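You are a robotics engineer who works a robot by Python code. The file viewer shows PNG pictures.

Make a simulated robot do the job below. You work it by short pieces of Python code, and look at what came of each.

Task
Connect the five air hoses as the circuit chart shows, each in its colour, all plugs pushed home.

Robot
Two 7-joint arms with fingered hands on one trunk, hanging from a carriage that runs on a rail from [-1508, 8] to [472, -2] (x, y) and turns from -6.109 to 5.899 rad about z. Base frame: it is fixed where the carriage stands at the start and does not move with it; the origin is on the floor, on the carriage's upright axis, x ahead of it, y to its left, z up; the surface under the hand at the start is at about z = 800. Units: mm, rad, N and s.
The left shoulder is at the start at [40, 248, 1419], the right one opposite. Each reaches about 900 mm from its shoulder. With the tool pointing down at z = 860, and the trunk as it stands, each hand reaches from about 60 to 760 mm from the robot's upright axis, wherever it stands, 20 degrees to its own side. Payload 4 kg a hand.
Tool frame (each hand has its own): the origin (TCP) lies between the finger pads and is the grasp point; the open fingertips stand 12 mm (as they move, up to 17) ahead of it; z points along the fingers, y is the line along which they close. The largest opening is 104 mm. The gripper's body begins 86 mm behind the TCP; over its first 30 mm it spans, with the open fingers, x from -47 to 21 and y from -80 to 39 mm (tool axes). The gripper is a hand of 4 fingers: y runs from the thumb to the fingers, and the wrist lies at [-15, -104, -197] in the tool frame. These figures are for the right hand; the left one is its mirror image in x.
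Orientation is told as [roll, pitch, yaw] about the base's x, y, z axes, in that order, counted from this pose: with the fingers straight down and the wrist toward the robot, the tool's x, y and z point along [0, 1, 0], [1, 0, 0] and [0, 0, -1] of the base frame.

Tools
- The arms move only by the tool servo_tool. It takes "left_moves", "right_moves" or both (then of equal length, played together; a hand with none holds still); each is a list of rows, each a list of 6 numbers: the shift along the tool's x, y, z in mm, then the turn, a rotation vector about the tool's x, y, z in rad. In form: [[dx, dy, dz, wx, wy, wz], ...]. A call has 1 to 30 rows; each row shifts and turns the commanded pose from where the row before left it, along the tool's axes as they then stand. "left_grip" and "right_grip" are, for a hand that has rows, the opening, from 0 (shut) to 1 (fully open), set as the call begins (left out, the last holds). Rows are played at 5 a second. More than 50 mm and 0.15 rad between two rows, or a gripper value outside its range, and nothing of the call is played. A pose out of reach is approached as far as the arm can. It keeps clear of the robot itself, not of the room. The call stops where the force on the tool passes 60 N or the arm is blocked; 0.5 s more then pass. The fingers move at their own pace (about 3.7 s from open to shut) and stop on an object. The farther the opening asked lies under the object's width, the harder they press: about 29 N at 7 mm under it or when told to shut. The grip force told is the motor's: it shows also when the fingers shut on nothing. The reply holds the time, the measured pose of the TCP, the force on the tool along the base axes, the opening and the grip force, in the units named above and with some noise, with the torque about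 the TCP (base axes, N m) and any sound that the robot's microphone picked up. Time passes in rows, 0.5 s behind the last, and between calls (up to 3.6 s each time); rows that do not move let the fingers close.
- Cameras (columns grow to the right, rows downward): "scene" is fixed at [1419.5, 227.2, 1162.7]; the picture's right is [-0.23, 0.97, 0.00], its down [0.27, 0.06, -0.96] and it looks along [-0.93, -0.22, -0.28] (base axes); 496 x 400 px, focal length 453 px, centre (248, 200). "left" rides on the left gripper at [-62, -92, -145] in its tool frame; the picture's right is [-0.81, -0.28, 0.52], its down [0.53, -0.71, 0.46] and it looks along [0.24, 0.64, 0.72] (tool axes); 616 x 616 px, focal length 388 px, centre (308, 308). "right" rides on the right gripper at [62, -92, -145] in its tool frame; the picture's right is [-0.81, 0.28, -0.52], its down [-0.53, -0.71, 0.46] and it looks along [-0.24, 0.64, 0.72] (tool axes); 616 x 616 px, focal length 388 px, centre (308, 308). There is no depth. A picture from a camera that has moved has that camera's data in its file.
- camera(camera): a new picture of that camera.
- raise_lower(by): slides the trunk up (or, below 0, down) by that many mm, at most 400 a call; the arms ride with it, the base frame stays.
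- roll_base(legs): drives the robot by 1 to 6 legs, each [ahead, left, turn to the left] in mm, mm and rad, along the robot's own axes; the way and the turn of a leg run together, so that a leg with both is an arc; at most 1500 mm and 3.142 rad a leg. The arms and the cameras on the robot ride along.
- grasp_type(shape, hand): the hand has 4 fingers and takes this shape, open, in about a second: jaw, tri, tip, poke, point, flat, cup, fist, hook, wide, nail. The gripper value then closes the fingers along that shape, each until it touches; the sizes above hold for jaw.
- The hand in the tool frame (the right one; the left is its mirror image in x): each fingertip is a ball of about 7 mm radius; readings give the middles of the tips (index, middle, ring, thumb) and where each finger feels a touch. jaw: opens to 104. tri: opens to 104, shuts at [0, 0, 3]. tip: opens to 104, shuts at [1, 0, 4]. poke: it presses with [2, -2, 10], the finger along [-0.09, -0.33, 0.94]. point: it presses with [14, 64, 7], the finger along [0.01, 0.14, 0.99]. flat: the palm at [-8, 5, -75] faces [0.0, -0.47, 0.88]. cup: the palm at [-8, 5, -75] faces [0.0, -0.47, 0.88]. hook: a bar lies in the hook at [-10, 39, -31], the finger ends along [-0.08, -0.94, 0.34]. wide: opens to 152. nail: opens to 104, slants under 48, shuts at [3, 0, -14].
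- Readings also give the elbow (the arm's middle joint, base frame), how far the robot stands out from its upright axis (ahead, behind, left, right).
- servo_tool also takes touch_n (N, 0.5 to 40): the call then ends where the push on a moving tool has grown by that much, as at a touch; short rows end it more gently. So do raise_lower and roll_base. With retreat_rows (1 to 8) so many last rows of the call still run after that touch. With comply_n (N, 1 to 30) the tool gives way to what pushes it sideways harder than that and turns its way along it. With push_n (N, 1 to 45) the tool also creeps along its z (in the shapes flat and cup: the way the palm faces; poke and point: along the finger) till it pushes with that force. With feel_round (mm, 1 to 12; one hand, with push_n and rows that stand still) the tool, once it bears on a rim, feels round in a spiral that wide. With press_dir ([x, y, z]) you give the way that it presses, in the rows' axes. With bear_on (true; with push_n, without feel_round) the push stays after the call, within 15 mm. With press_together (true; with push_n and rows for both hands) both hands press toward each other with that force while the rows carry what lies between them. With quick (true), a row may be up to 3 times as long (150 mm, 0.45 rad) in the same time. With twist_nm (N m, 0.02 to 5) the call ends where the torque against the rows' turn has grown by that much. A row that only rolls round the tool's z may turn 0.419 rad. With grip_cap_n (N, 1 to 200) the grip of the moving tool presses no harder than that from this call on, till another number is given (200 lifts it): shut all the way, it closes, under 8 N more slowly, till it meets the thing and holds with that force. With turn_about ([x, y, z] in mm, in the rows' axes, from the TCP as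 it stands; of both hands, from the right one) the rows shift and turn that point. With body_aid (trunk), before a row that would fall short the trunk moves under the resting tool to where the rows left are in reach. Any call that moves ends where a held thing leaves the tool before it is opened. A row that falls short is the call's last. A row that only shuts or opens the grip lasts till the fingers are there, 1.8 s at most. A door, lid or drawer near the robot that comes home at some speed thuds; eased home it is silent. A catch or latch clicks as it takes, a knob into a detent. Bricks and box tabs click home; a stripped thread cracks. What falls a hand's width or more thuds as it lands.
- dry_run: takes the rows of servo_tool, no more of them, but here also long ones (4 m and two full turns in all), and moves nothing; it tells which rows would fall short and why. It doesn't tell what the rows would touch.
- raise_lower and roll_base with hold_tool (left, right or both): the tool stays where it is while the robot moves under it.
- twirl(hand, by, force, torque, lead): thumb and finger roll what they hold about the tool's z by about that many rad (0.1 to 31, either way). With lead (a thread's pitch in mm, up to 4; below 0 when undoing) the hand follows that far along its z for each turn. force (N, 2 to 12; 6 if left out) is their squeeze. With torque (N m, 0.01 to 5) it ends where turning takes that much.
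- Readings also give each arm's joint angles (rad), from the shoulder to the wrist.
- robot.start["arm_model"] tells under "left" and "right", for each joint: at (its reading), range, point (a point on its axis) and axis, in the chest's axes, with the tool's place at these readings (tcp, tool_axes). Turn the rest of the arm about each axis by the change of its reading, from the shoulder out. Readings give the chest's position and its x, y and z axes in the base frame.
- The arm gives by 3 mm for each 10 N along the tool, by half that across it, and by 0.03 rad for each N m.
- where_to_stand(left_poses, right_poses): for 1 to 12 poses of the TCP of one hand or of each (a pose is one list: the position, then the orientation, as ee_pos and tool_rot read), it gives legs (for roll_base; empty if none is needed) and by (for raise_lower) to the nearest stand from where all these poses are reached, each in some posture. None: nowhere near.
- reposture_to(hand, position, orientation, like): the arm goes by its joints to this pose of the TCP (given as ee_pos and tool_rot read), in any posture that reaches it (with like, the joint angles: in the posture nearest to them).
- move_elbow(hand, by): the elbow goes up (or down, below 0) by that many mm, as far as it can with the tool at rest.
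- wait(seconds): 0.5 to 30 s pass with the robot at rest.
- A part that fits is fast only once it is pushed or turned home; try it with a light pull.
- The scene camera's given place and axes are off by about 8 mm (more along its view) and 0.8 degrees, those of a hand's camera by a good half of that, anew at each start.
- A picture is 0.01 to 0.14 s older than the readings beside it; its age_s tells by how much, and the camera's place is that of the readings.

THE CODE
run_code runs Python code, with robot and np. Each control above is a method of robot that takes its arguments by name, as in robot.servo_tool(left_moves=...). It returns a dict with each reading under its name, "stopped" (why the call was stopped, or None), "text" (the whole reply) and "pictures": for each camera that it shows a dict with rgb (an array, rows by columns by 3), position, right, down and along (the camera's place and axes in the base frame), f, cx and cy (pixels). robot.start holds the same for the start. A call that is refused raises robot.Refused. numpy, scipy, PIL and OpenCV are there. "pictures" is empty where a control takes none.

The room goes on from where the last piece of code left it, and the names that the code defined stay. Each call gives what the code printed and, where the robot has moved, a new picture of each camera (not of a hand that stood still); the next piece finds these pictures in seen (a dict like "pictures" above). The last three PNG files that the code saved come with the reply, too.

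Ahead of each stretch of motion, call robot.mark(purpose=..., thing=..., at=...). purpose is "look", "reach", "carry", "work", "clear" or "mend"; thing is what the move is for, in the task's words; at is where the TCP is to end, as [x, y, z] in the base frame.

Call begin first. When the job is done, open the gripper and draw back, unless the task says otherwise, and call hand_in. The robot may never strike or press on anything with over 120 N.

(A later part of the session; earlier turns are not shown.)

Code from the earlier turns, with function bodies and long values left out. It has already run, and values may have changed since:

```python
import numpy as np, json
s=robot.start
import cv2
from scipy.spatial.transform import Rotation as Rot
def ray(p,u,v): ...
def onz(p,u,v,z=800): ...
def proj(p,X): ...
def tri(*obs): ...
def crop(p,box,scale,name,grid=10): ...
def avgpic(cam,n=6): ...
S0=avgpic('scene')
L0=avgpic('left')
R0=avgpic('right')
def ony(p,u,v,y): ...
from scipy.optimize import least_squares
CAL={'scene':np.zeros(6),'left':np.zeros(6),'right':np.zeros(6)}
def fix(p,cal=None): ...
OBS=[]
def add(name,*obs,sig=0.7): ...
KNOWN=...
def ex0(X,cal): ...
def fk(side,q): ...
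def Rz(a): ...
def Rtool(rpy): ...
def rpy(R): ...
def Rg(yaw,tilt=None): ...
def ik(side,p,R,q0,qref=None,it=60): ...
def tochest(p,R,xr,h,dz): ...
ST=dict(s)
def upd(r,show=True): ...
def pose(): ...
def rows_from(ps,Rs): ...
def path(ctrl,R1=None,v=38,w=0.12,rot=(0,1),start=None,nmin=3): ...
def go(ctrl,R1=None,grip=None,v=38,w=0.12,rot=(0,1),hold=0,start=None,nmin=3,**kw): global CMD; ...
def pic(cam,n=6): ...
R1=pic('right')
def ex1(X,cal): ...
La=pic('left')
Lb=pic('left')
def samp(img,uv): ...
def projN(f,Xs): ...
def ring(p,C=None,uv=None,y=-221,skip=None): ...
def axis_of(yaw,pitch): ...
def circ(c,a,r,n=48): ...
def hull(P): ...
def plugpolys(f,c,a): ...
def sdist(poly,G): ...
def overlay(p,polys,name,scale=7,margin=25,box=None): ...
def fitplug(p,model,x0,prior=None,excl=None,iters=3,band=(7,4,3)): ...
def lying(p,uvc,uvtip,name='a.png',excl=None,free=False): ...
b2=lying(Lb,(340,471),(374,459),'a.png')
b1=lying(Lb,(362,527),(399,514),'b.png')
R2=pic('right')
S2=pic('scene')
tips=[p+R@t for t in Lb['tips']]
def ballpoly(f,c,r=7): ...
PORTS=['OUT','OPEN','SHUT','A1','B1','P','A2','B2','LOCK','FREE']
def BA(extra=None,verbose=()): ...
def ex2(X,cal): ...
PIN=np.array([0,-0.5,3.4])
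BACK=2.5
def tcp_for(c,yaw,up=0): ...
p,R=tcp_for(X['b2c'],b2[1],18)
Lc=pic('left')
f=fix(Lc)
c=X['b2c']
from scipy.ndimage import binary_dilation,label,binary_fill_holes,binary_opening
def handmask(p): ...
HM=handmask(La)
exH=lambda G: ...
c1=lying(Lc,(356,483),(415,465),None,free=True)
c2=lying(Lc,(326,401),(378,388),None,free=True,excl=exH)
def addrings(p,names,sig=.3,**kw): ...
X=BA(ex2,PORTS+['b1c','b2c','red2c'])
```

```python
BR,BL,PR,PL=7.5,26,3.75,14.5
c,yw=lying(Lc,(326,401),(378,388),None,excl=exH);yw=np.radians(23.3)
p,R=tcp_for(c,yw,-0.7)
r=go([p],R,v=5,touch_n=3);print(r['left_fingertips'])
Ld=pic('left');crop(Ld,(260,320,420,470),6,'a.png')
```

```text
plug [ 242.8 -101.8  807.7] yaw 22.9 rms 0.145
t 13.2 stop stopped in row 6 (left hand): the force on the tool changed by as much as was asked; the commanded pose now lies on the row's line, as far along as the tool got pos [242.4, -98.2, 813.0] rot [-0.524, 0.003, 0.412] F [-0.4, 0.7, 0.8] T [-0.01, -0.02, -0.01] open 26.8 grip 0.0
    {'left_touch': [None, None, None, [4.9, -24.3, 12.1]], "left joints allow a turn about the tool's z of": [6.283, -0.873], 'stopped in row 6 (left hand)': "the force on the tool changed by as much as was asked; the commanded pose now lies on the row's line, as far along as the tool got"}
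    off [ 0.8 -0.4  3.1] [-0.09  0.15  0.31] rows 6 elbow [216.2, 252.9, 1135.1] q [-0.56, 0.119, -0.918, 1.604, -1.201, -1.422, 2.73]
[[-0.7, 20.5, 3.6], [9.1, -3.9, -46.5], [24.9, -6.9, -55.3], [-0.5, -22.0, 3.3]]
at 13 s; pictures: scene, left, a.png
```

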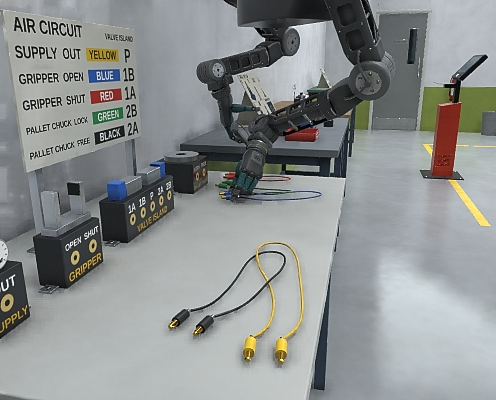

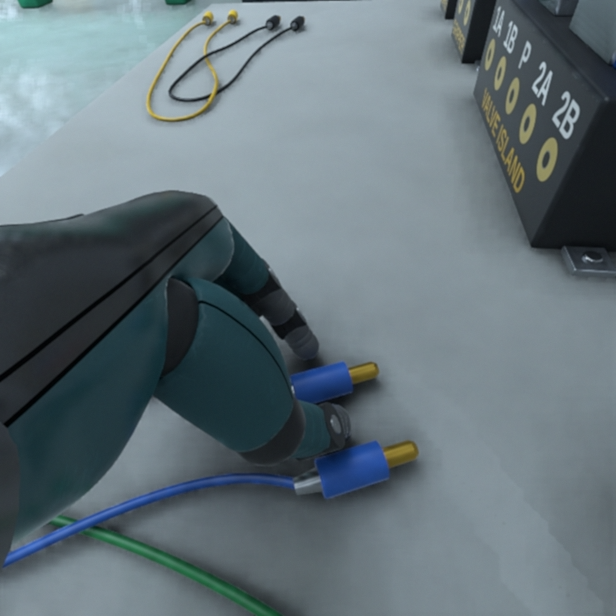

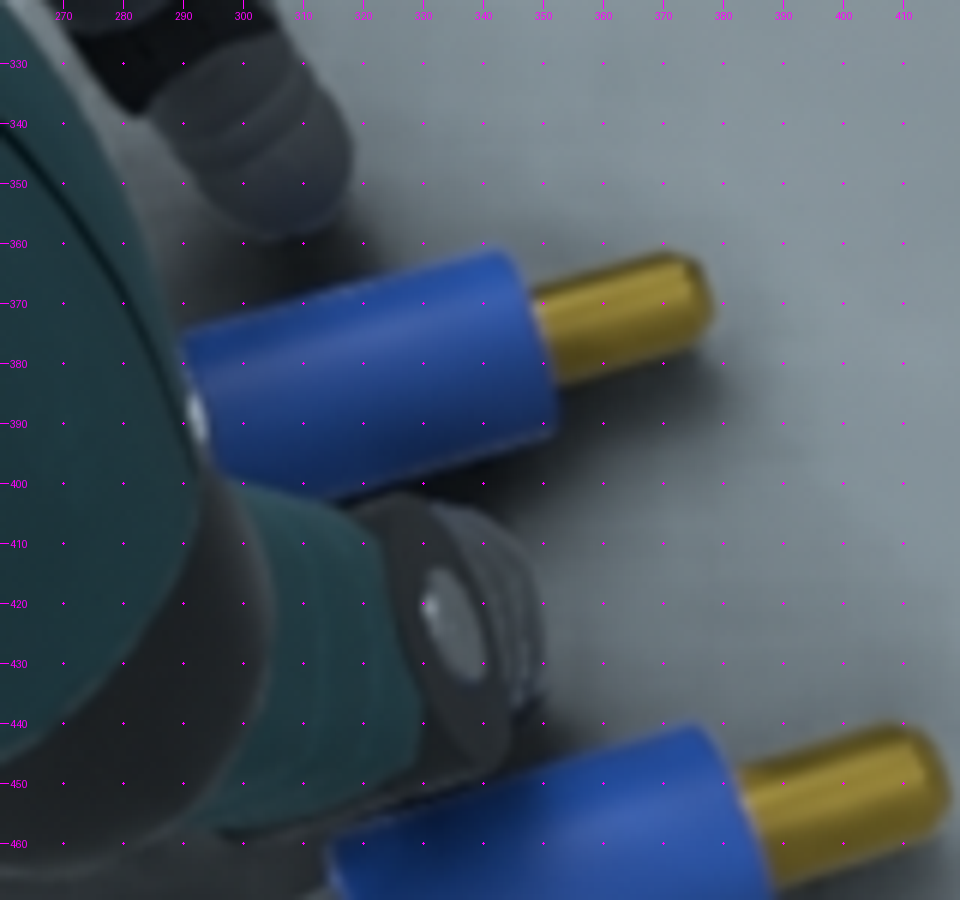

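```python
r=upd(robot.servo_tool(left_moves=[[0]*6]*2,left_grip=0.0));print(r['left_fingertips'])
Le=pic('left');crop(Le,(260,320,420,470),6,'a.png')
```

```text
t 14.8 stop None pos [242.5, -97.9, 813.5] rot [-0.524, 0.001, 0.412] F [0.0, 0.2, 1.5] T [-0.01, 0.02, 0.0] open 8.3 grip 15.3
    {'left_mean force': [-0.15, -0.24, 1.6], 'left_touch': [[-0.1, 6.7, 4.5], None, None, [0.0, -7.1, 3.4]], 'right_mean force': [0.04, 0.08, 0.0], "left joints allow a turn about the tool's z of": [6.283, -0.873]}
[[-1.0, 10.8, 3.3], [8.8, -3.1, -54.2], [24.6, -7.0, -62.8], [0.3, -12.4, 2.3]]
at 15 s; pictures: scene, left, a.png
```

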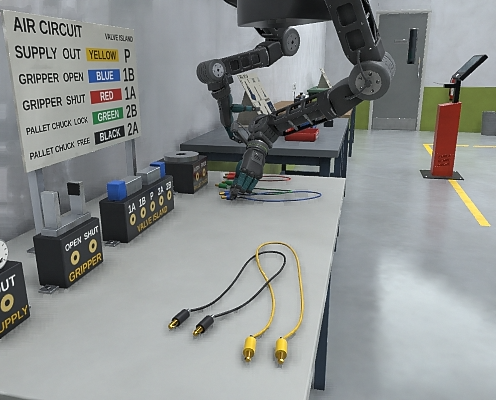

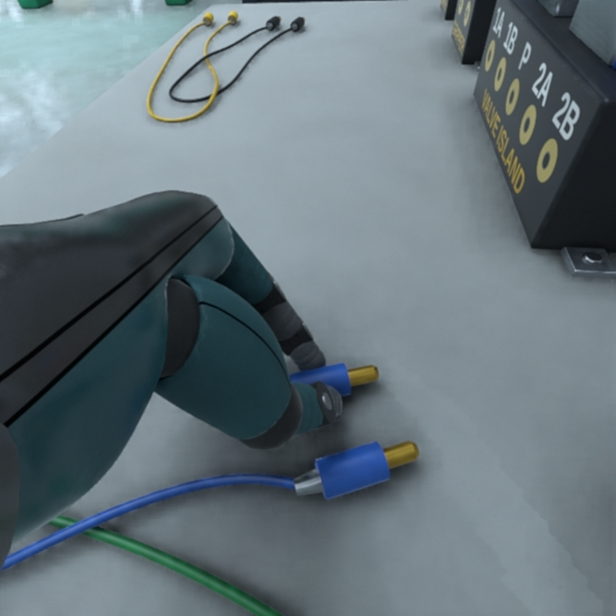

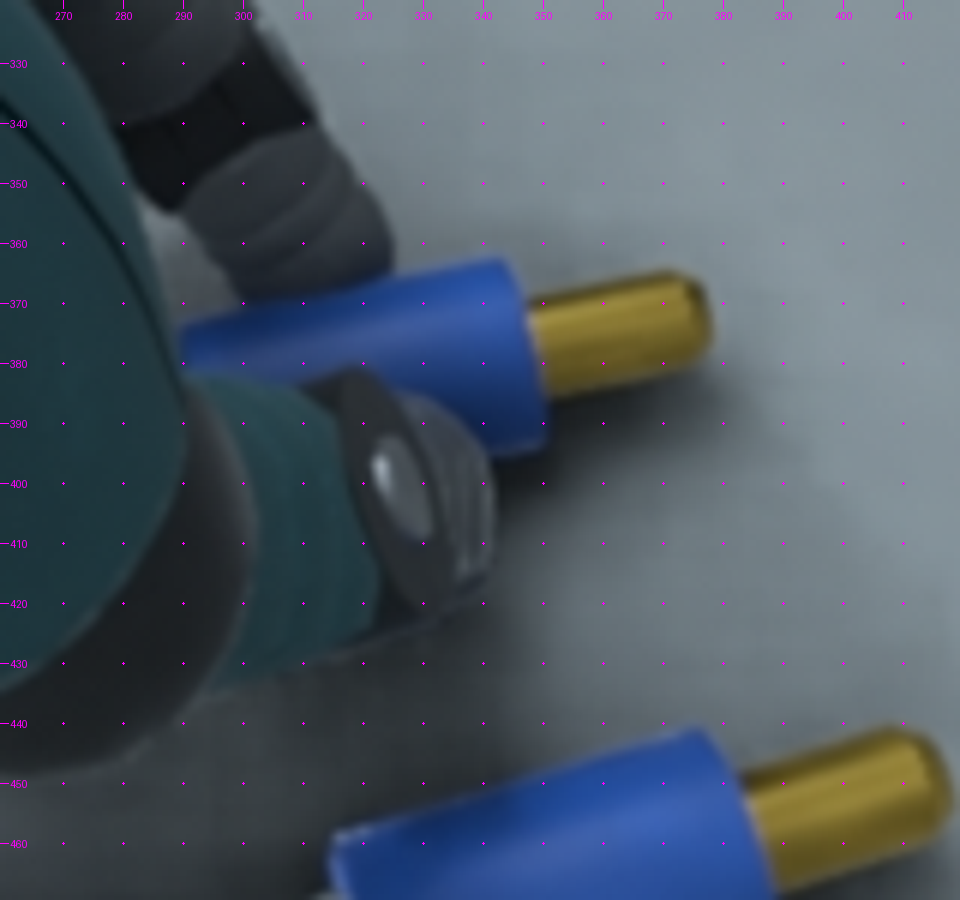

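```python
from matplotlib.path import Path as MP
```

```text
Traceback (most recent call last):
  File "code19", line 2, in <module>
    from matplotlib.path import Path as MP
ModuleNotFoundError: No module named 'matplotlib'
at 15 s; pictures: none, as the robot has not moved
```

```python
def polymask(*polys):
    m=np.zeros((616,616),np.uint8)
    for P in polys: cv2.fillPoly(m,[np.array(P,np.int32)],1)
    return m>0
HC=polymask([(200,300),(292,300),(293,378),(318,377),(328,381),(338,387),(345,400),(345,430),(200,480)],[(292,300),(320,340),(328,356),(328,372),(292,380)])
exC=lambda G:HC[G[:,1],G[:,0]]
def inhand_table(p,name='a.png',uvc=(320,383),uvt=(377,374)):
    c,yw=lying(p,uvc,uvt,name,excl=exC);tp,tR=p['tool']
    h=(tR.T@(c-tp),tR.T@axis_of(yw,0));print('in hand',h[0].round(2),h[1].round(3));return h
ZP=807.6
HELD=inhand_table(Le)
for p_ in(Lb,Lc,Ld,Le):
    tp,tR=p_['tool'];print(tR.T@(p_['position']-tp),tR.T@p_['along'])
lying(Ld,(352,470),(415,450),None);lying(Le,(352,470),(415,450),None);lying(Lc,(356,483),(415,465),None)
```

```text
plug [245.  -98.9 807.6] yaw 17.8 rms 0.077
in hand [1.31 1.91 6.06] [-0.861 -0.101  0.498]
[ -64.596  -91.184 -145.185] [0.245 0.646 0.723]
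[ -64.495  -92.193 -144.877] [0.244 0.645 0.725]
[ -63.222  -90.804 -145.983] [0.244 0.645 0.724]
[ -63.101  -90.67  -145.934] [0.245 0.644 0.725]
plug [ 207.5 -116.   807.6] yaw 23.5 rms 0.11
plug [ 207.5 -115.8  807.6] yaw 23.2 rms 0.085
plug [ 205.8 -117.7  807.6] yaw 23.4 rms 0.091
at 15 s; pictures: a.png
```

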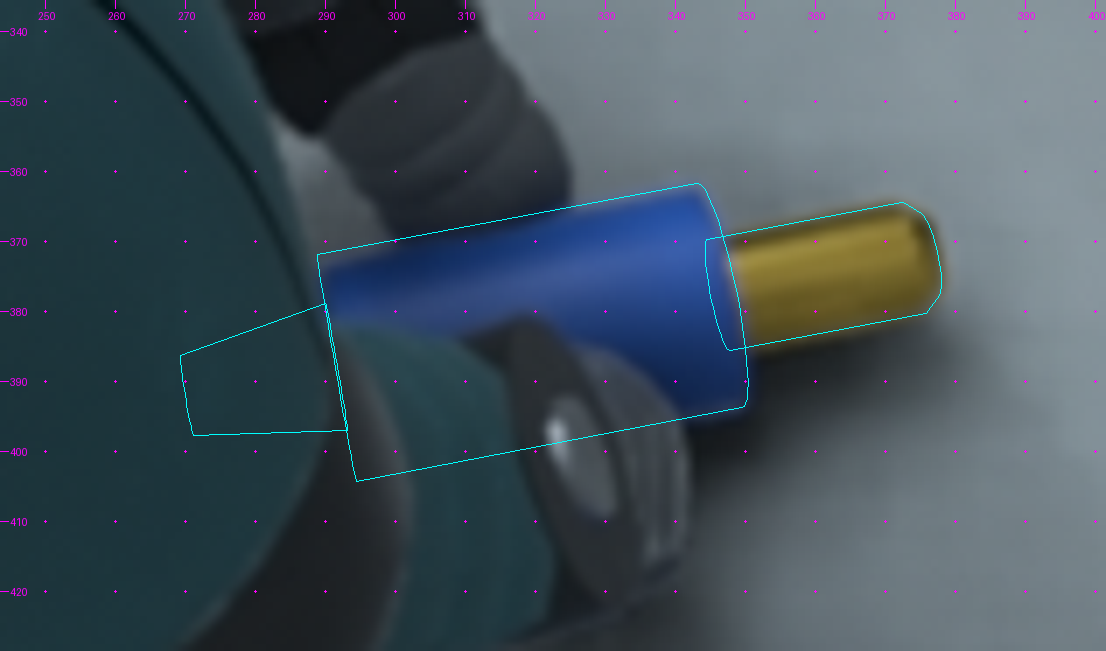

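```python
L0['tool']=(np.array(s['left_ee_pos']),Rtool(s['left_tool_rot']))
RT={id(R0):([396.7,-229.9,1122.2],[0,0,0]),id(R1):([-26.1,-233.6,962.1],[-0.117,1.138,-0.136]),id(R2):([-108.5,-128.8,962.1],[-0.117,1.137,-1.026])}
for p_ in(L0,La,Lb,Lc,Ld,Le):
    tp,tR=p_['tool'];print(tR.T@(p_['position']-tp),tR.T@p_['along'],tR.T@p_['right'],'base off',p_['position']-tp-tR@[-61.6,-91.6,-144.8])
for p_ in(R0,R1,R2):
    tp,tR=np.array(RT[id(p_)][0]),Rtool(RT[id(p_)][1]);print(tR.T@(p_['position']-tp),tR.T@p_['along'],'base off',p_['position']-tp-tR@[61.6,-91.6,-144.8])
print(r['pictures'].keys(),seen['left']['position'],Le['position'],[r['pictures'][k]['position'] for k in r['pictures']])
print(r['text'])
def fkpose(r):
    t,R,_,_=fk('left',r['left_joint angles']);A=np.array(r['chest axes']).T;return np.array(r['chest position'])+A@t,A@R
t,R=fkpose(r);print(t,rpy(R),R.T@(Le['position']-t))
t,R=fkpose(s);print(t,rpy(R),R.T@(L0['position']-t))
```

```text
[ -61.508  -91.517 -144.892] [0.242 0.644 0.725] [-0.81  -0.277  0.517] base off [0.083 0.092 0.092]
[ -62.107  -92.037 -145.985] [0.244 0.646 0.724] [-0.81  -0.275  0.518] base off [-0.281 -0.369  1.28 ]
[ -64.596  -91.184 -145.185] [0.245 0.646 0.723] [-0.811 -0.272  0.518] base off [ 1.243 -2.105  1.824]
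[ -64.495  -92.193 -144.877] [0.244 0.645 0.725] [-0.809 -0.277  0.518] base off [ 0.447 -2.498  1.516]
[ -63.222  -90.804 -145.983] [0.244 0.645 0.724] [-0.81  -0.275  0.518] base off [ 1.06  -0.423  1.833]
[ -63.101  -90.67  -145.934] [0.245 0.644 0.725] [-0.81  -0.275  0.518] base off [ 1.147 -0.298  1.732]
[  61.2  -90.1 -145.6] [-0.244  0.645  0.724] base off [ 1.5 -0.4  0.8]
[  62.856  -91.57  -145.845] [-0.244  0.644  0.725] base off [1.    1.246 0.346]
[  62.912  -91.513 -144.57 ] [-0.244  0.645  0.724] base off [ 0.931  0.926 -0.239]
dict_keys([]) [ 152.2 -117.3  971.5] [ 152.2   -117.3    971.517] []
t: 14.8
left_ee_pos: [242.5, -97.9, 813.5]
left_tool_rot: [-0.524, 0.001, 0.412]
left_contact_force: [0.0, 0.2, 1.5]
left_mean force: [-0.15, -0.24, 1.6]
left_wrist_torque: [-0.01, 0.02, 0.0]
left_opening: 8.3
left_grasp_force: 15.3
left_shape: tip
left_fingertips: [[-1.0, 10.8, 3.3], [8.8, -3.1, -54.2], [24.6, -7.0, -62.8], [0.3, -12.4, 2.3]]
left_touch: [[-0.1, 6.7, 4.5], -, -, [0.0, -7.1, 3.4]]
left_joint angles: [-0.56, 0.12, -0.92, 1.604, -1.201, -1.422, 2.73]
left_elbow: [216.2, 252.9, 1135.1]
right_ee_pos: [-108.5, -128.7, 962.0]
right_tool_rot: [-0.117, 1.137, -1.026]
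right_contact_force: [-0.5, 0.5, 0.6]
right_mean force: [0.04, 0.08, 0.0]
right_wrist_torque: [0.0, 0.01, 0.02]
right_opening: 103.3
right_grasp_force: 0.1
right_shape: jaw
right_fingertips: [[6.6, 57.8, 2.5], [-11.1, 58.9, 4.2], [-27.9, 58.8, -0.2], [-0.3, -58.7, 2.3]]
right_joint angles: [-1.047, 0.335, -0.11, 2.447, 0.202, -1.85, 0.377]
right_elbow: [-318.4, -59.2, 1240.2]
left joints allow a turn about the tool's z of: [6.283, -0.873]
trunk travel left (down, up): [-542.0, 221.0]
robot x, y, heading: [86.9, -1.4, -0.893]
stands out: [264.0, 288.0, 334.0, 417.0]
chest position: [88.8, -1.2, 1421.1]
chest axes: [[0.6292, -0.7772, 0.0], [0.7772, 0.6292, 0.0], [0.0, 0.0, 1.0]]
[241.008 -98.613 814.218] [-0.524  0.004  0.41 ] [ -62.768  -89.472 -145.029]
[ 501.331  196.216 1164.207] [ 0.     0.001 -0.001] [ -62.629  -91.182 -145.192]
at 15 s; pictures: none, as the robot has not moved
```

```python
def viatcp(p):
    q=dict(p);tp,tR=p['tool'];q['position']=tp+tR@[-62.3,-91.5,-145.2];return q
def resect(p,objs):
    f=fix(p);Xs=np.array([o[0] for o in objs]);uv=np.array([o[1] for o in objs])
    def res(x):
        g=dict(f);g['position']=f['position']+x[:3];R=Rot.from_rotvec(x[3:]/1000).as_matrix()
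        for k in('right','down','along'): g[k]=R@f[k]
        return np.r_[((projN(g,Xs)-uv)/.25).ravel(),x[:3]/5,x[3:]/1.5]
    so=least_squares(res,np.zeros(6));return so.x.round(1),round(so.cost,1)
for p_,a,b in[(Lb,(362,527),(399,514)),(Lc,(356,483),(415,465)),(Ld,(352,470),(415,450)),(Le,(352,470),(415,450))]:
    objs=[(X[n],ring(p_,ring(p_,X[n])[1])[0]) for n in('A1','B1','P','A2','B2')]+[(X['b1c'],projN(fix(p_),lying(p_,a,b,None)[0]))]
    print('given',*resect(p_,objs),' tcp',*resect(viatcp(p_),objs))
```

```text
plug [ 207.3 -117.2  807.6] yaw 23.0 rms 0.077
given [-0.9 -0.   0.1  0.1  0.5 -0.7] 0.7  tcp [ 0.1 -1.8  1.2  0.1  0.4 -0.7] 0.8
plug [ 205.8 -117.7  807.6] yaw 23.4 rms 0.091
given [ 0.6  0.5 -0.   0.1  0.5  0.4] 0.3  tcp [ 0.8 -1.7  0.8  0.1  0.5  0.4] 0.3
plug [ 207.5 -116.   807.6] yaw 23.5 rms 0.11
given [-0.9 -1.3 -0.4  0.3  0.8 -0.9] 0.7  tcp [-0.1 -1.4  0.8  0.3  0.8 -0.9] 0.7
plug [ 207.5 -115.8  807.6] yaw 23.2 rms 0.085
given [-0.9 -1.4 -0.2  0.2  0.8 -0.6] 0.5  tcp [-0.1 -1.4  0.8  0.2  0.8 -0.6] 0.5
at 15 s; pictures: none, as the robot has not moved
```

```python
MR=Rot.from_matrix(np.array([[-0.81,-0.275,0.518],np.cross([0.244,0.645,0.724],[-0.81,-0.275,0.518]),[0.244,0.645,0.724]]).T).as_matrix();MT=np.array([-62.3,-91.5,-145.2])
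def mount(p):
    tp,tR=p['tool']
    if p['cam']=='left': m,t=MR,MT
    else: m=np.diag([-1,1,1])@MR@np.diag([-1,1,1]);t=MT*[-1,1,1]
    p['position']=tp+tR@t;p['right'],p['down'],p['along']=(tR@m).T;return p
for p_ in(R0,R1,R2): p_['tool']=(np.array(RT[id(p_)][0]),Rtool(RT[id(p_)][1]))
for p_ in(L0,La,Lb,Lc,Ld,Le,R0,R1,R2): mount(p_)
def pic(cam,n=5):
    p=avgpic(cam,n);p['cam']=cam;p['tips']=np.array(ST['left_fingertips'])
    p['tool']=(np.array(ST['right_ee_pos']),Rtool(ST['right_tool_rot'])) if cam=='right' else pose()
    return p if cam=='scene' else mount(p)
addrings(Le,['A1','B1','P','A2','B2'])
add('b1c',(Le,*projN(fix(Le),lying(Le,(352,470),(415,450),None)[0])),sig=.4)
def ex3(X,cal): return np.r_[ex2(X,cal),(X['b2c'][2]-807.6)/.4]
X=BA(ex3,PORTS+['b1c','b2c','red2c'])
HELD=inhand_table(Le,None)
```

```text
A1 [489.5  55.3] [ 7.2 -0.  -1.9] (np.float64(12.58), 55, 0.2)
B1 [499.5  74. ] [ 6.5 -0.  -2. ] (np.float64(12.61), 63, 0.15)
P [511.7  96.7] [ 5.7 -0.  -2.1] (np.float64(12.52), 72, 0.14)
A2 [526.9 124.7] [ 4.8 -0.  -2.1] (np.float64(12.53), 72, 0.1)
B2 [546.1 160.4] [ 3.9 -0.  -2.2] (np.float64(12.49), 72, 0.1)
plug [ 206.4 -115.7  807.6] yaw 23.3 rms 0.081
scene [ 8.1  0.  13.5] [-0.35 -0.34  0.06] sd [2.  1.4 2.2] [0.06 0.1  0.15]
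left [-2.4  2.3  5. ] [0.11 0.13 0.47] sd [1.  1.  1.4] [0.09 0.14 0.11]
right [ 3.   4.5 -1. ] [ 0.32 -0.1  -0.13] sd [1.1 1.3 1.6] [0.15 0.15 0.13]
cost 25.8 known [[0.8, -0.6], [0.8, -0.0], [0.6, 1.8], [0.2, -0.3]] maxpic 1.4
OUT [ 940.  -224.5  844.5] [1.6 1.3 0.7] [[-0.1, 0.1], [0.1, 0.1], [-0.3, 0.1]]
OPEN [ 782.  -223.8  844.4] [1.7 1.1 0.7] [[0.0, 0.0], [0.1, -0.1]]
SHUT [ 727.8 -223.8  844.4] [1.6 1.1 0.7] [[-0.0, -0.0], [-0.0, -0.0]]
A1 [ 575.4 -222.9  844.4] [1.3 0.8 0.7] [[0.1, -0.2], [0.1, -0.2], [0.0, 0.1], [0.0, 0.1]]
B1 [ 527.6 -222.6  844.4] [1.3 0.8 0.7] [[-0.1, -0.3], [0.0, -0.1], [0.0, 0.1], [0.0, 0.1]]
P [ 479.7 -222.3  844.4] [1.2 0.8 0.7] [[-0.2, -0.0], [-0.1, 0.0], [0.0, -0.0], [0.1, -0.0]]
A2 [ 431.9 -222.   844.4] [1.2 0.8 0.7] [[-0.1, 0.0], [0.0, -0.1], [-0.0, 0.0], [0.0, -0.0]]
B2 [ 384.1 -221.7  844.4] [1.2 0.8 0.7] [[0.1, -0.0], [-0.0, -0.1], [-0.1, 0.1], [0.0, -0.0]]
LOCK [ 179.8 -220.2  844.4] [1.3 1.  0.7] [[-0.0, 0.0], [-0.1, 0.0]]
FREE [ 120.3 -221.2  844.4] [0.9 1.  0.8] [[-0.3, 0.1], [-0.1, -0.0]]
b1c [ 206.5 -117.4  807.5] [1.3 0.9 0.5] [[0.2, 0.4], [-0.3, -0.2], [0.2, -0.4], [-0.3, 0.1]]
b2c [ 243.2 -101.2  807.6] [1.3 0.9 0.4] [[-0.2, 0.0], [-0.3, -0.1], [0.1, -0.0]]
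red2c [  19.4 -162.1  807.6] [0.7 0.7 0.6] [[0.1, 0.2], [0.2, 0.3], [-0.1, -0.0]]
plug [ 244.3 -100.8  807.6] yaw 17.9 rms 0.08
in hand [0.02 0.44 6.8 ] [-0.862 -0.099  0.498]
at 15 s; pictures: none, as the robot has not moved
```

```python
FY=np.radians(-0.27);NIN=axis_of(FY,0)
def tcp_at(port,gap,h=None,off=(0,0,0)):
    c,a=h or HELD;R=Rg(0);w=R@a;R=Rz(FY-np.arctan2(w[0],-w[1]))@R;w=R@a
    R=Rot.from_rotvec(np.cross(w,NIN)).as_matrix()@R
    return X[port]+off-NIN*gap-R@(c+a*(BL/2+PL)),R
def fl(p): return [round(float(x),1) for x in p]
p0,_=pose();p,R=tcp_at('OPEN',40)
robot.mark(purpose='carry',thing='blue hose plug',at=fl(p))
r=go([p0+[0,0,75],[500,-90,900],p+[0,75,10],p],R,v=42,rot=(.08,.85));print(r['left_fingertips'])
Lf=pic('left');tp,tR=pose()
overlay(Lf,plugpolys(fix(Lf),tp+tR@HELD[0],tR@HELD[1])+(projN(fix(Lf),circ(X['OPEN'],NIN,12)),),'a.png',5)
Sf=pic('scene');overlay(Sf,plugpolys(fix(Sf),tp+tR@HELD[0],tR@HELD[1])+(projN(fix(Sf),circ(X['OPEN'],NIN,12)),),'b.png',10)
```

```text
t 18.8 stop None pos [781.6, -153.2, 852.2] rot [-0.525, -0.009, 0.093] F [0.4, -0.2, -0.3] T [0.02, 0.02, 0.02] open 7.3 grip 13.3
    {'left_touch': [[-0.9, 6.9, 4.2], None, None, [-0.1, -7.1, 4.0]], "left joints allow a turn about the tool's z of": [1.92, -2.094]}
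    off [ 0.  -0.2  1.9] [-0.   -0.52 -0.09] rows 17 elbow [508.9, 215.6, 1182.0] q [0.119, 0.771, -0.548, 1.333, -0.045, -0.599, 1.965]
[[-1.0, 10.8, 3.3], [8.3, -1.6, -60.1], [25.0, -3.3, -67.1], [-1.2, -11.6, 3.2]]
at 19 s; pictures: scene, left, a.png, b.png
```

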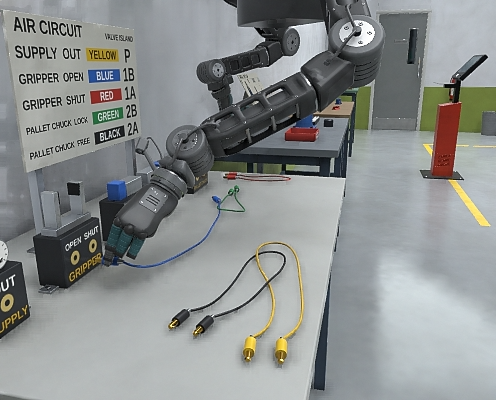

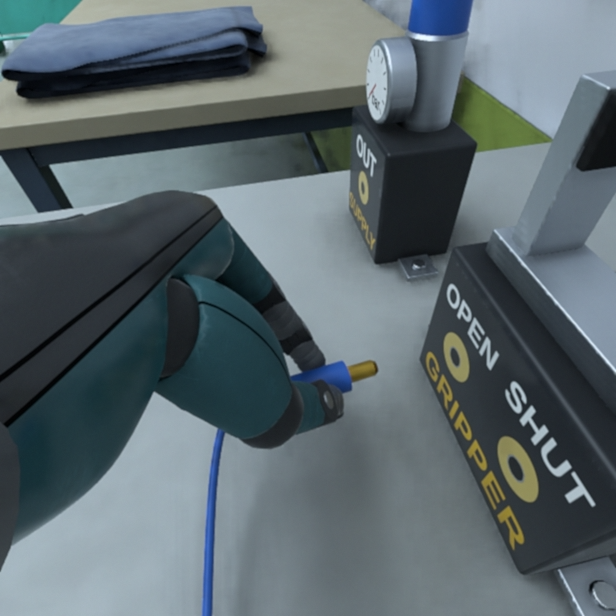

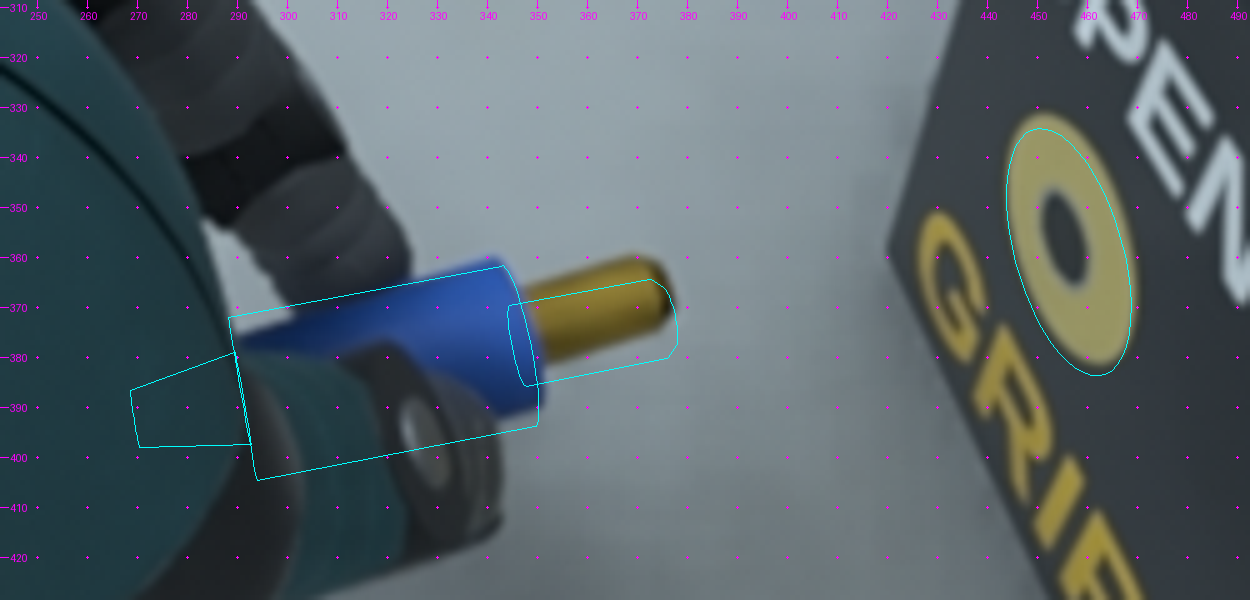

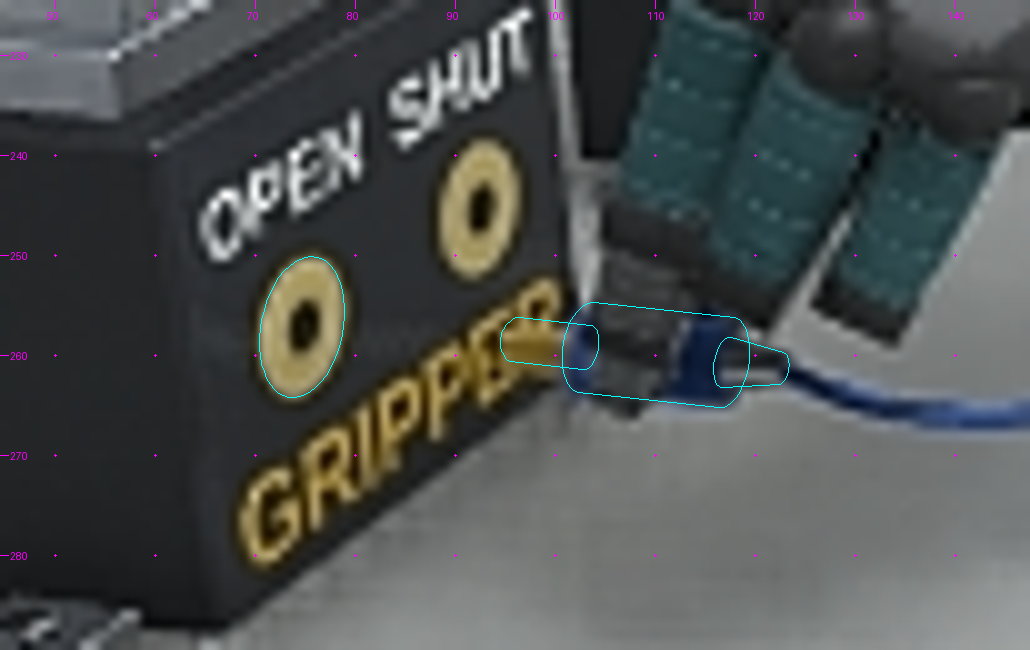

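```python
crop(Sf,(190,165,300,250),12,'c.png')
addrings(Lf,['OPEN','SHUT','OUT'])
X=BA(ex3,['OPEN','SHUT','OUT','B1'])
HC=polymask([(200,300),(292,300),(293,375),(318,373),(328,377),(339,385),(346,400),(346,430),(200,480)],[(292,300),(320,340),(328,356),(328,370),(292,380)])
def hmodel(x):
    a=Rg(0).T@axis_of(x[3],x[4]);return np.array(x[:3]),a
def inhand(p,pitch=0,spitch=1,z0=6.8,sz=.3,name='a.png',x0=None):
    tp,tR=p['tool']
    def model(x):
        c,a=hmodel(x);return tp+tR@c,tR@a
    x,e=fitplug(p,model,x0 or [0,0.4,z0,0,np.radians(pitch)],prior=lambda x:[(np.degrees(x[4])-pitch)/spitch*.3,(x[0]*.577+x[2]-z0)/sz*.3]*4,excl=exC)
    if name: overlay(p,plugpolys(fix(p),*model(x)),name)
    c,a=hmodel(x);print('in hand',c.round(2),'yaw,pitch',np.degrees(x[3:]).round(1),'tip',(c+a*(BL/2+PL)).round(2),'rms',round(e,3));return c,a
for pt in(-6,-3,0,3): h=inhand(Lf,pt,.1,name=None)
h=inhand(Lf,0,10,sz=3)
h=inhand(Lf,0,.1)
overlay(Sf,plugpolys(fix(Sf),tp+tR@h[0],tR@h[1])+(projN(fix(Sf),circ(X['OPEN'],NIN,12)),),'b.png',16,margin=8)
```

```text
OPEN [456.  356.2] [ 0.3 -0.   1.7] (np.float64(12.23), 72, 0.11)
SHUT [517.1 467.6] [ 1.1 -0.   1.3] (np.float64(12.2), 72, 0.1)
OUT [363.3 186.9] [-0.5  0.   1.5] (np.float64(12.47), 64, 0.18)
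scene [ 7.8 -0.3 12.2] [-0.36 -0.33  0.07] sd [1.7 1.3 1.9] [0.06 0.09 0.14]
left [-2.4  3.   4.5] [0.14 0.15 0.44] sd [0.8 0.9 1.3] [0.08 0.1  0.09]
right [ 3.1  4.9 -1.5] [ 0.33 -0.06 -0.14] sd [1.  1.3 1.5] [0.14 0.14 0.13]
cost 27.0 known [[0.7, -0.3], [0.9, 0.2], [0.5, 0.7], [0.2, -0.2]] maxpic 1.4
OPEN [ 782.3 -224.4  844.5] [1.2 0.8 0.7] [[-0.0, -0.0], [0.2, -0.1], [-0.0, 0.0]]
SHUT [ 728.3 -224.2  844.5] [1.2 0.8 0.7] [[-0.1, 0.0], [-0.0, -0.1], [-0.0, 0.0]]
OUT [ 940.6 -225.   844.6] [1.3 0.8 0.7] [[-0.1, 0.1], [-0.0, 0.1], [-0.3, 0.2], [0.0, 0.0]]
B1 [ 527.4 -223.   844.4] [1.2 0.7 0.7] [[-0.1, -0.3], [0.0, -0.1], [0.0, 0.1], [0.0, 0.1]]
in hand [-0.31  0.    6.99] yaw,pitch [ 3.8 -6. ] tip [-22.51   1.81  23.12] rms 0.125
in hand [-0.08 -0.06  6.89] yaw,pitch [ 2.3 -3. ] tip [-23.12   1.05  21.85] rms 0.101
in hand [ 0.09 -0.12  6.85] yaw,pitch [ 0.9 -0. ] tip [-23.73   0.3   20.6 ] rms 0.103
in hand [ 0.2  -0.19  6.84] yaw,pitch [-0.6  3. ] tip [-24.3   -0.47  19.33] rms 0.124
in hand [ 1.1   2.43 11.11] yaw,pitch [0.3 0.4] tip [-22.8    2.57  24.71] rms 0.089
in hand [ 0.09 -0.12  6.85] yaw,pitch [ 0.9 -0. ] tip [-23.73   0.3   20.6 ] rms 0.103
at 19 s; pictures: c.png, a.png, b.png
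```

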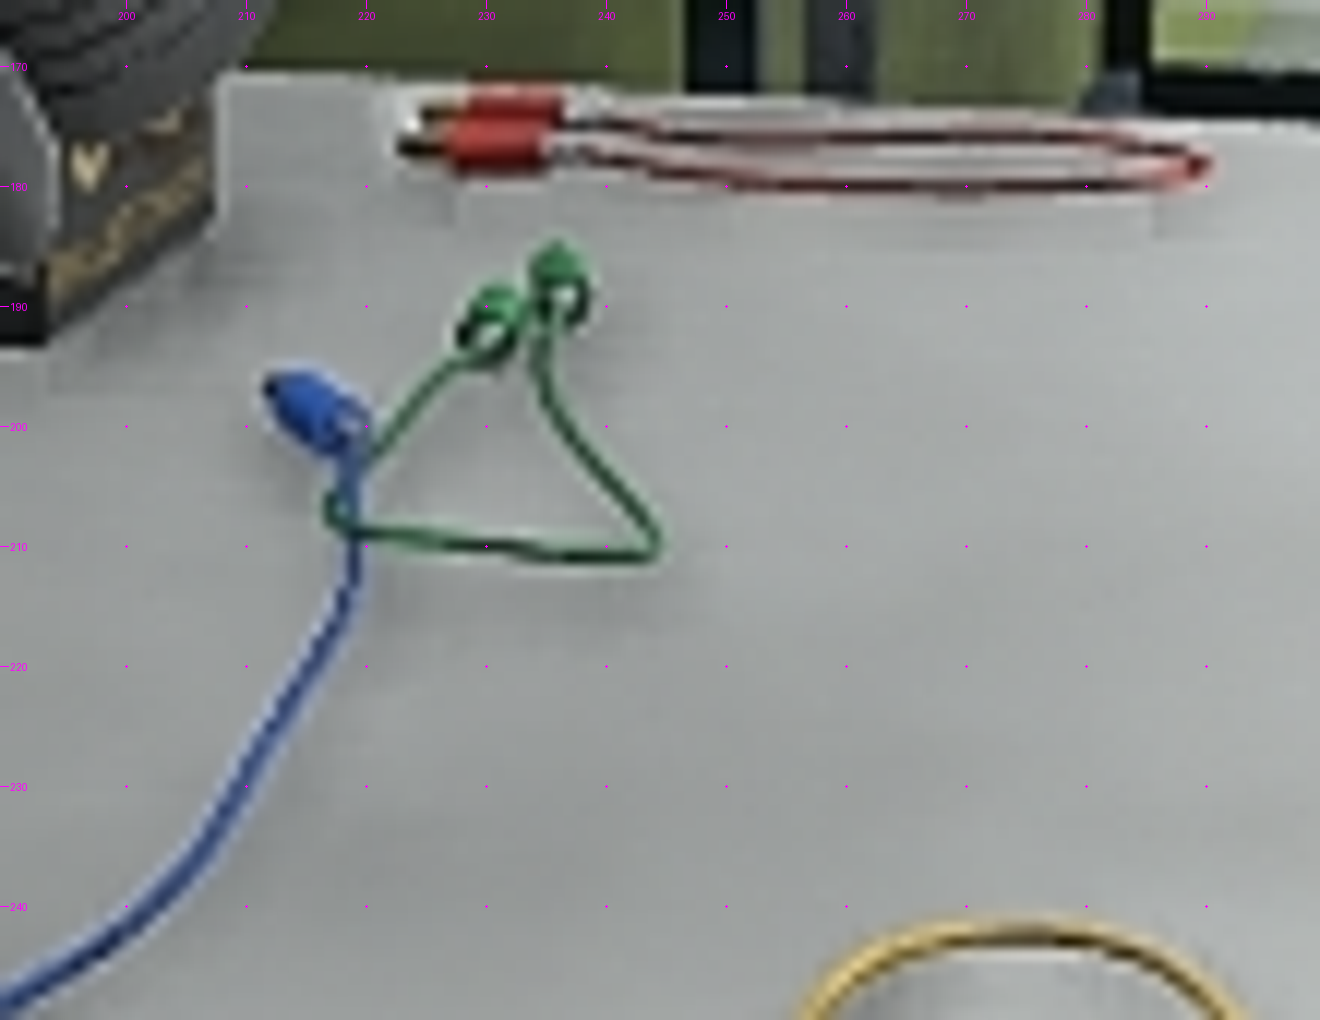

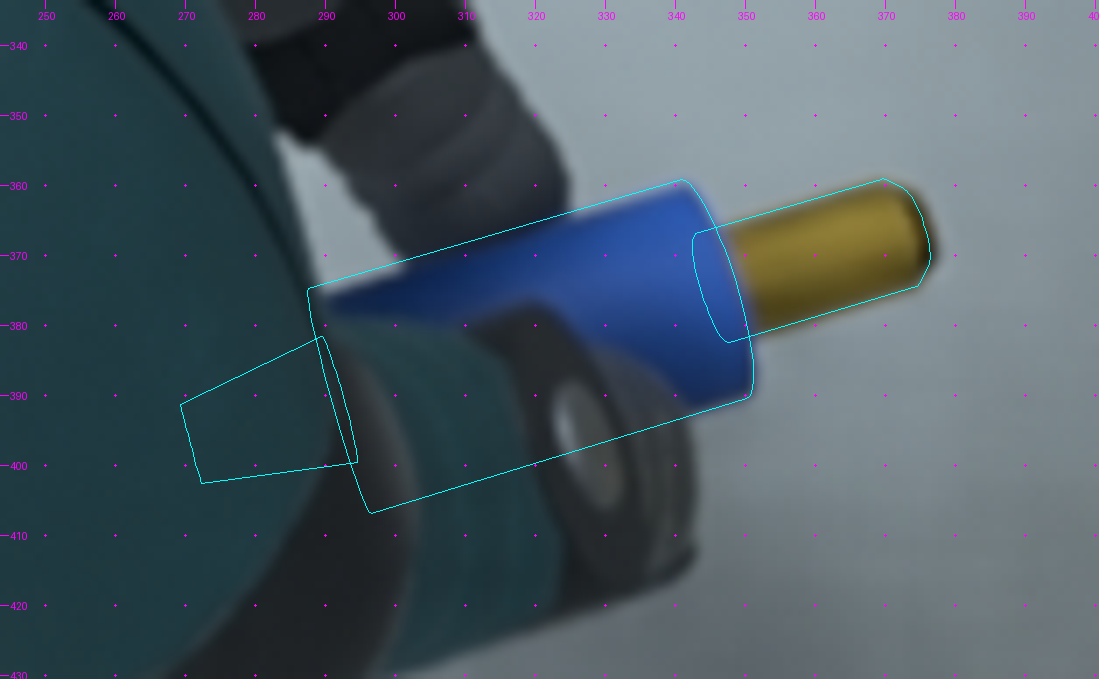

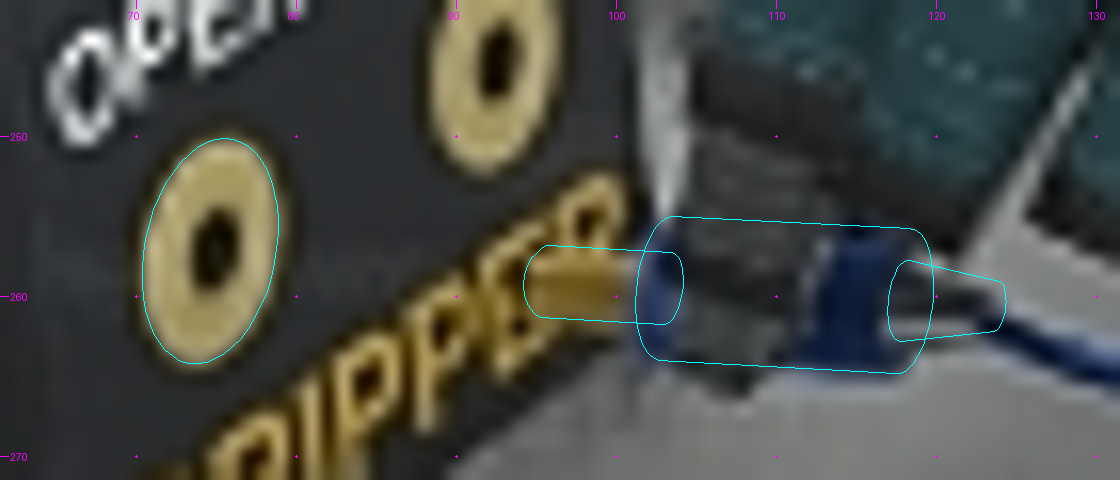

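```python
HELD=h
def check(port,sc=True):
    global Lk,Sk
    Lk=pic('left');tp,tR=pose();c,a=tp+tR@HELD[0],tR@HELD[1]
    print('tip-port',(c+a*(BL/2+PL)-X[port]).round(2),'tips',ST['left_fingertips'][0],ST['left_fingertips'][3])
    overlay(Lk,plugpolys(fix(Lk),c,a)[:2]+(projN(fix(Lk),circ(X[port],NIN,12)),projN(fix(Lk),circ(X[port],NIN,4.5))),'a.png',7,margin=15)
    if sc:
        Sk=pic('scene');overlay(Sk,plugpolys(fix(Sk),c,a)+(projN(fix(Sk),circ(X[port],NIN,12)),),'b.png',18,margin=8)
p,R=tcp_at('OPEN',4)
robot.mark(purpose='carry',thing='blue hose plug',at=fl(p))
r=go([p],R,v=14);check('OPEN')
```

```text
t 20.6 stop None pos [781.2, -191.4, 848.9] rot [-0.523, 0.006, -0.023] F [-0.8, 0.0, 0.3] T [0.02, -0.02, 0.01] open 8.8 grip 12.9
    {'left_touch': [[-0.9, 6.5, 5.7], None, None, [-0.4, -7.5, 4.6]], "left joints allow a turn about the tool's z of": [1.396, -1.745]}
    off [-1.5 -1.8 -1.6] [ 0.05  0.34 -0.18] rows 5 elbow [519.7, 187.4, 1183.4] q [0.244, 0.742, -0.642, 1.23, 0.075, -0.517, 1.813]
tip-port [-1.58  2.16 -1.58] tips [-1.0, 10.8, 3.3] [-0.9, -11.6, 2.5]
at 21 s; pictures: scene, left, a.png, b.png
```

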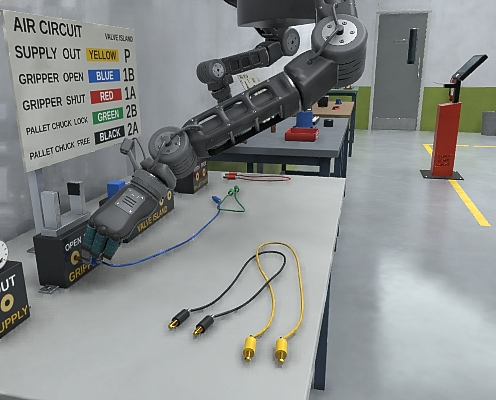

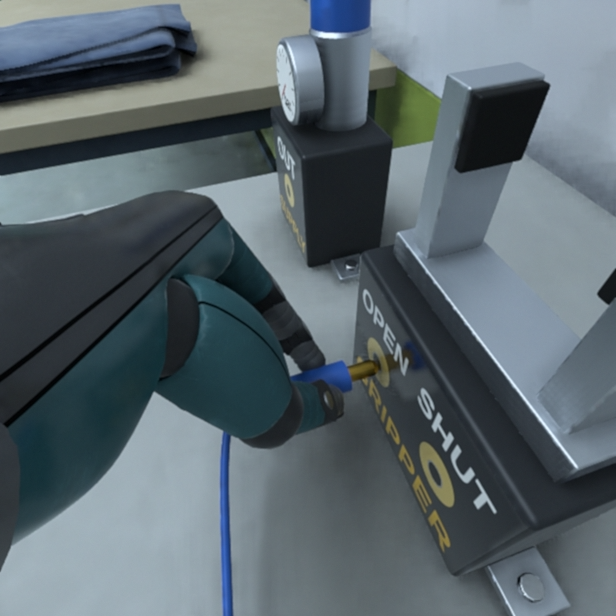

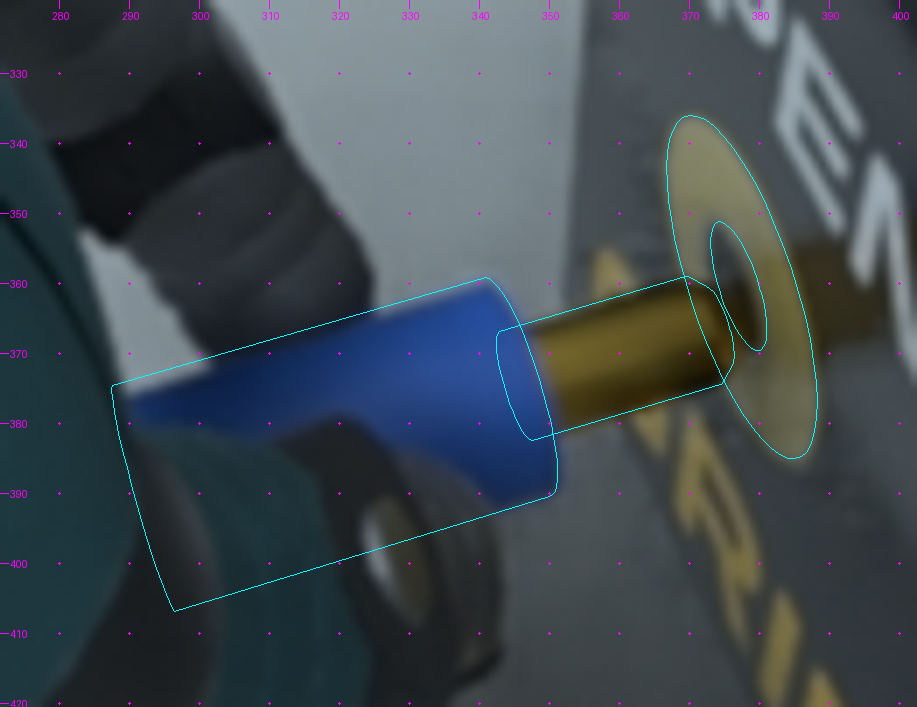

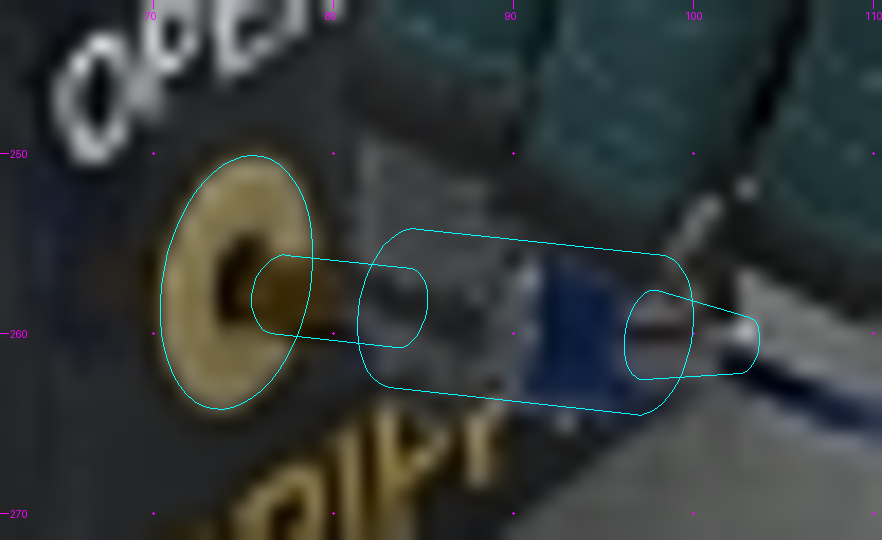

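```python
def tiperr(port):
    tp,tR=pose();return tp+tR@(HELD[0]+HELD[1]*(BL/2+PL))-X[port]
p,R=tcp_at('OPEN',1.5)
robot.mark(purpose='work',thing='blue hose plug',at=fl(tcp_at('OPEN',-PL)[0]))
r=go([p],R,v=14,nmin=2);e=tiperr('OPEN');print(e)
if np.hypot(e[0],e[2])<0.9:
    p,R=tcp_at('OPEN',-PL-2)
    r=go([p],None,v=3,touch_n=6)
check('OPEN')
```

```text
t 22.0 stop None pos [783.7, -193.1, 850.9] rot [-0.523, 0.006, -0.023] F [-0.8, 0.0, 0.8] T [0.01, 0.01, 0.05] open 8.8 grip 12.9
    {'left_touch': [[-0.2, 7.4, 5.5], None, None, [0.1, -6.7, 3.9]], "left joints allow a turn about the tool's z of": [1.396, -1.745]}
    off [ 1.  -1.   0.4] [ 0.05  0.34 -0.18] rows 3 elbow [522.3, 187.3, 1183.0] q [0.25, 0.742, -0.644, 1.229, 0.08, -0.518, 1.808]
[0.924 0.46  0.415]
tip-port [0.92 0.46 0.42] tips [-1.0, 10.8, 3.3] [-0.9, -11.6, 2.5]
at 22 s; pictures: scene, a.png, b.png
```

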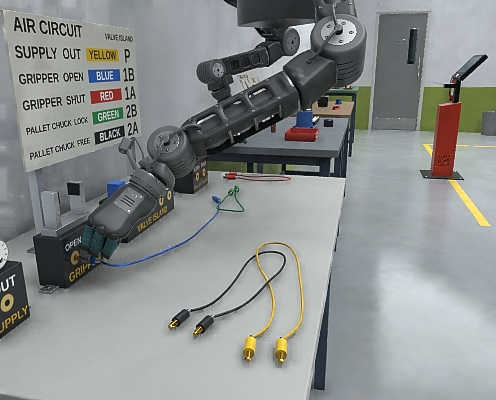

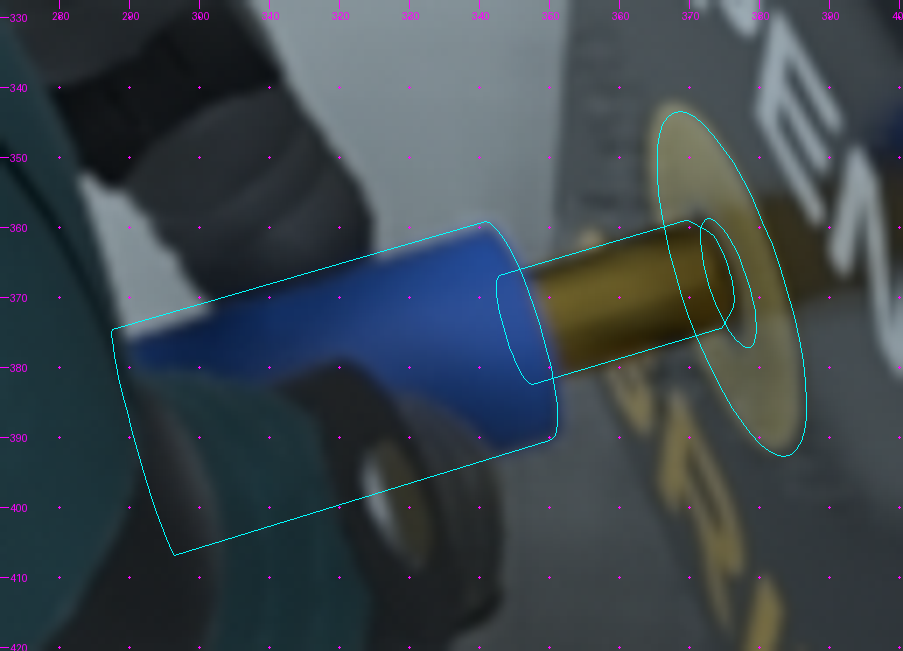

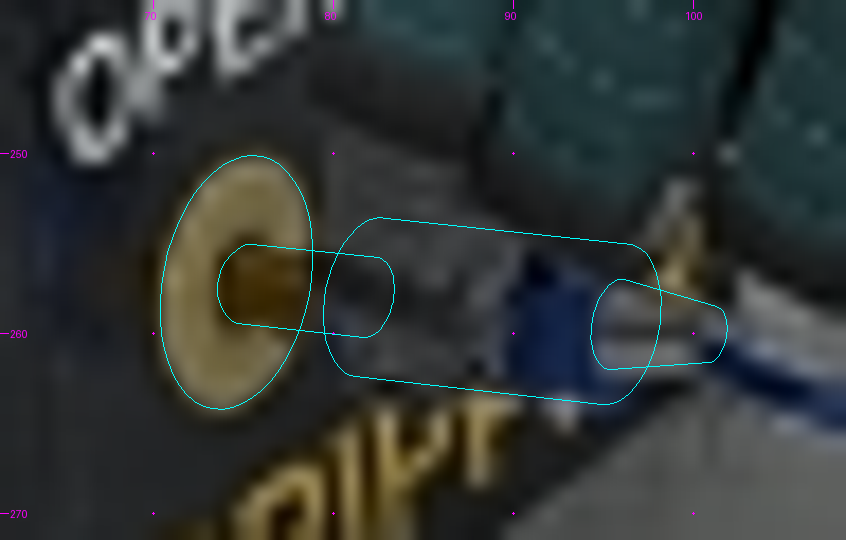

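```python
p0,_=pose()
r=go([p0+NIN*16+[-0.3,0,0]],None,v=3,touch_n=7,hold=2)
check('OPEN')
```

```text
t 24.5 stop stopped in row 8 (left hand): the force on the tool changed by as much as was asked; the commanded pose now lies on the row's line, as far along as the tool got pos [785.0, -202.3, 851.2] rot [-0.515, 0.003, -0.017] F [0.3, 2.8, 0.7] T [-0.01, 0.03, 0.06] open 7.4 grip 29.3
    {'left_touch': [[-0.1, 6.2, 3.7], None, None, [0.5, -6.7, 3.6]], "left joints allow a turn about the tool's z of": [1.396, -1.745], 'stopped in row 8 (left hand)': "the force on the tool changed by as much as was asked; the commanded pose now lies on the row's line, as far along as the tool got"}
    off [1.7 6.8 0.3] [ 0.45 -0.18  0.34] rows 10 elbow [521.5, 177.8, 1181.1] q [0.274, 0.717, -0.648, 1.21, 0.079, -0.538, 1.794]
tip-port [ 2.43 -8.69  0.47] tips [-1.2, 10.5, 3.7] [0.2, -11.1, 2.0]
at 24 s; pictures: scene, left, a.png, b.png
```

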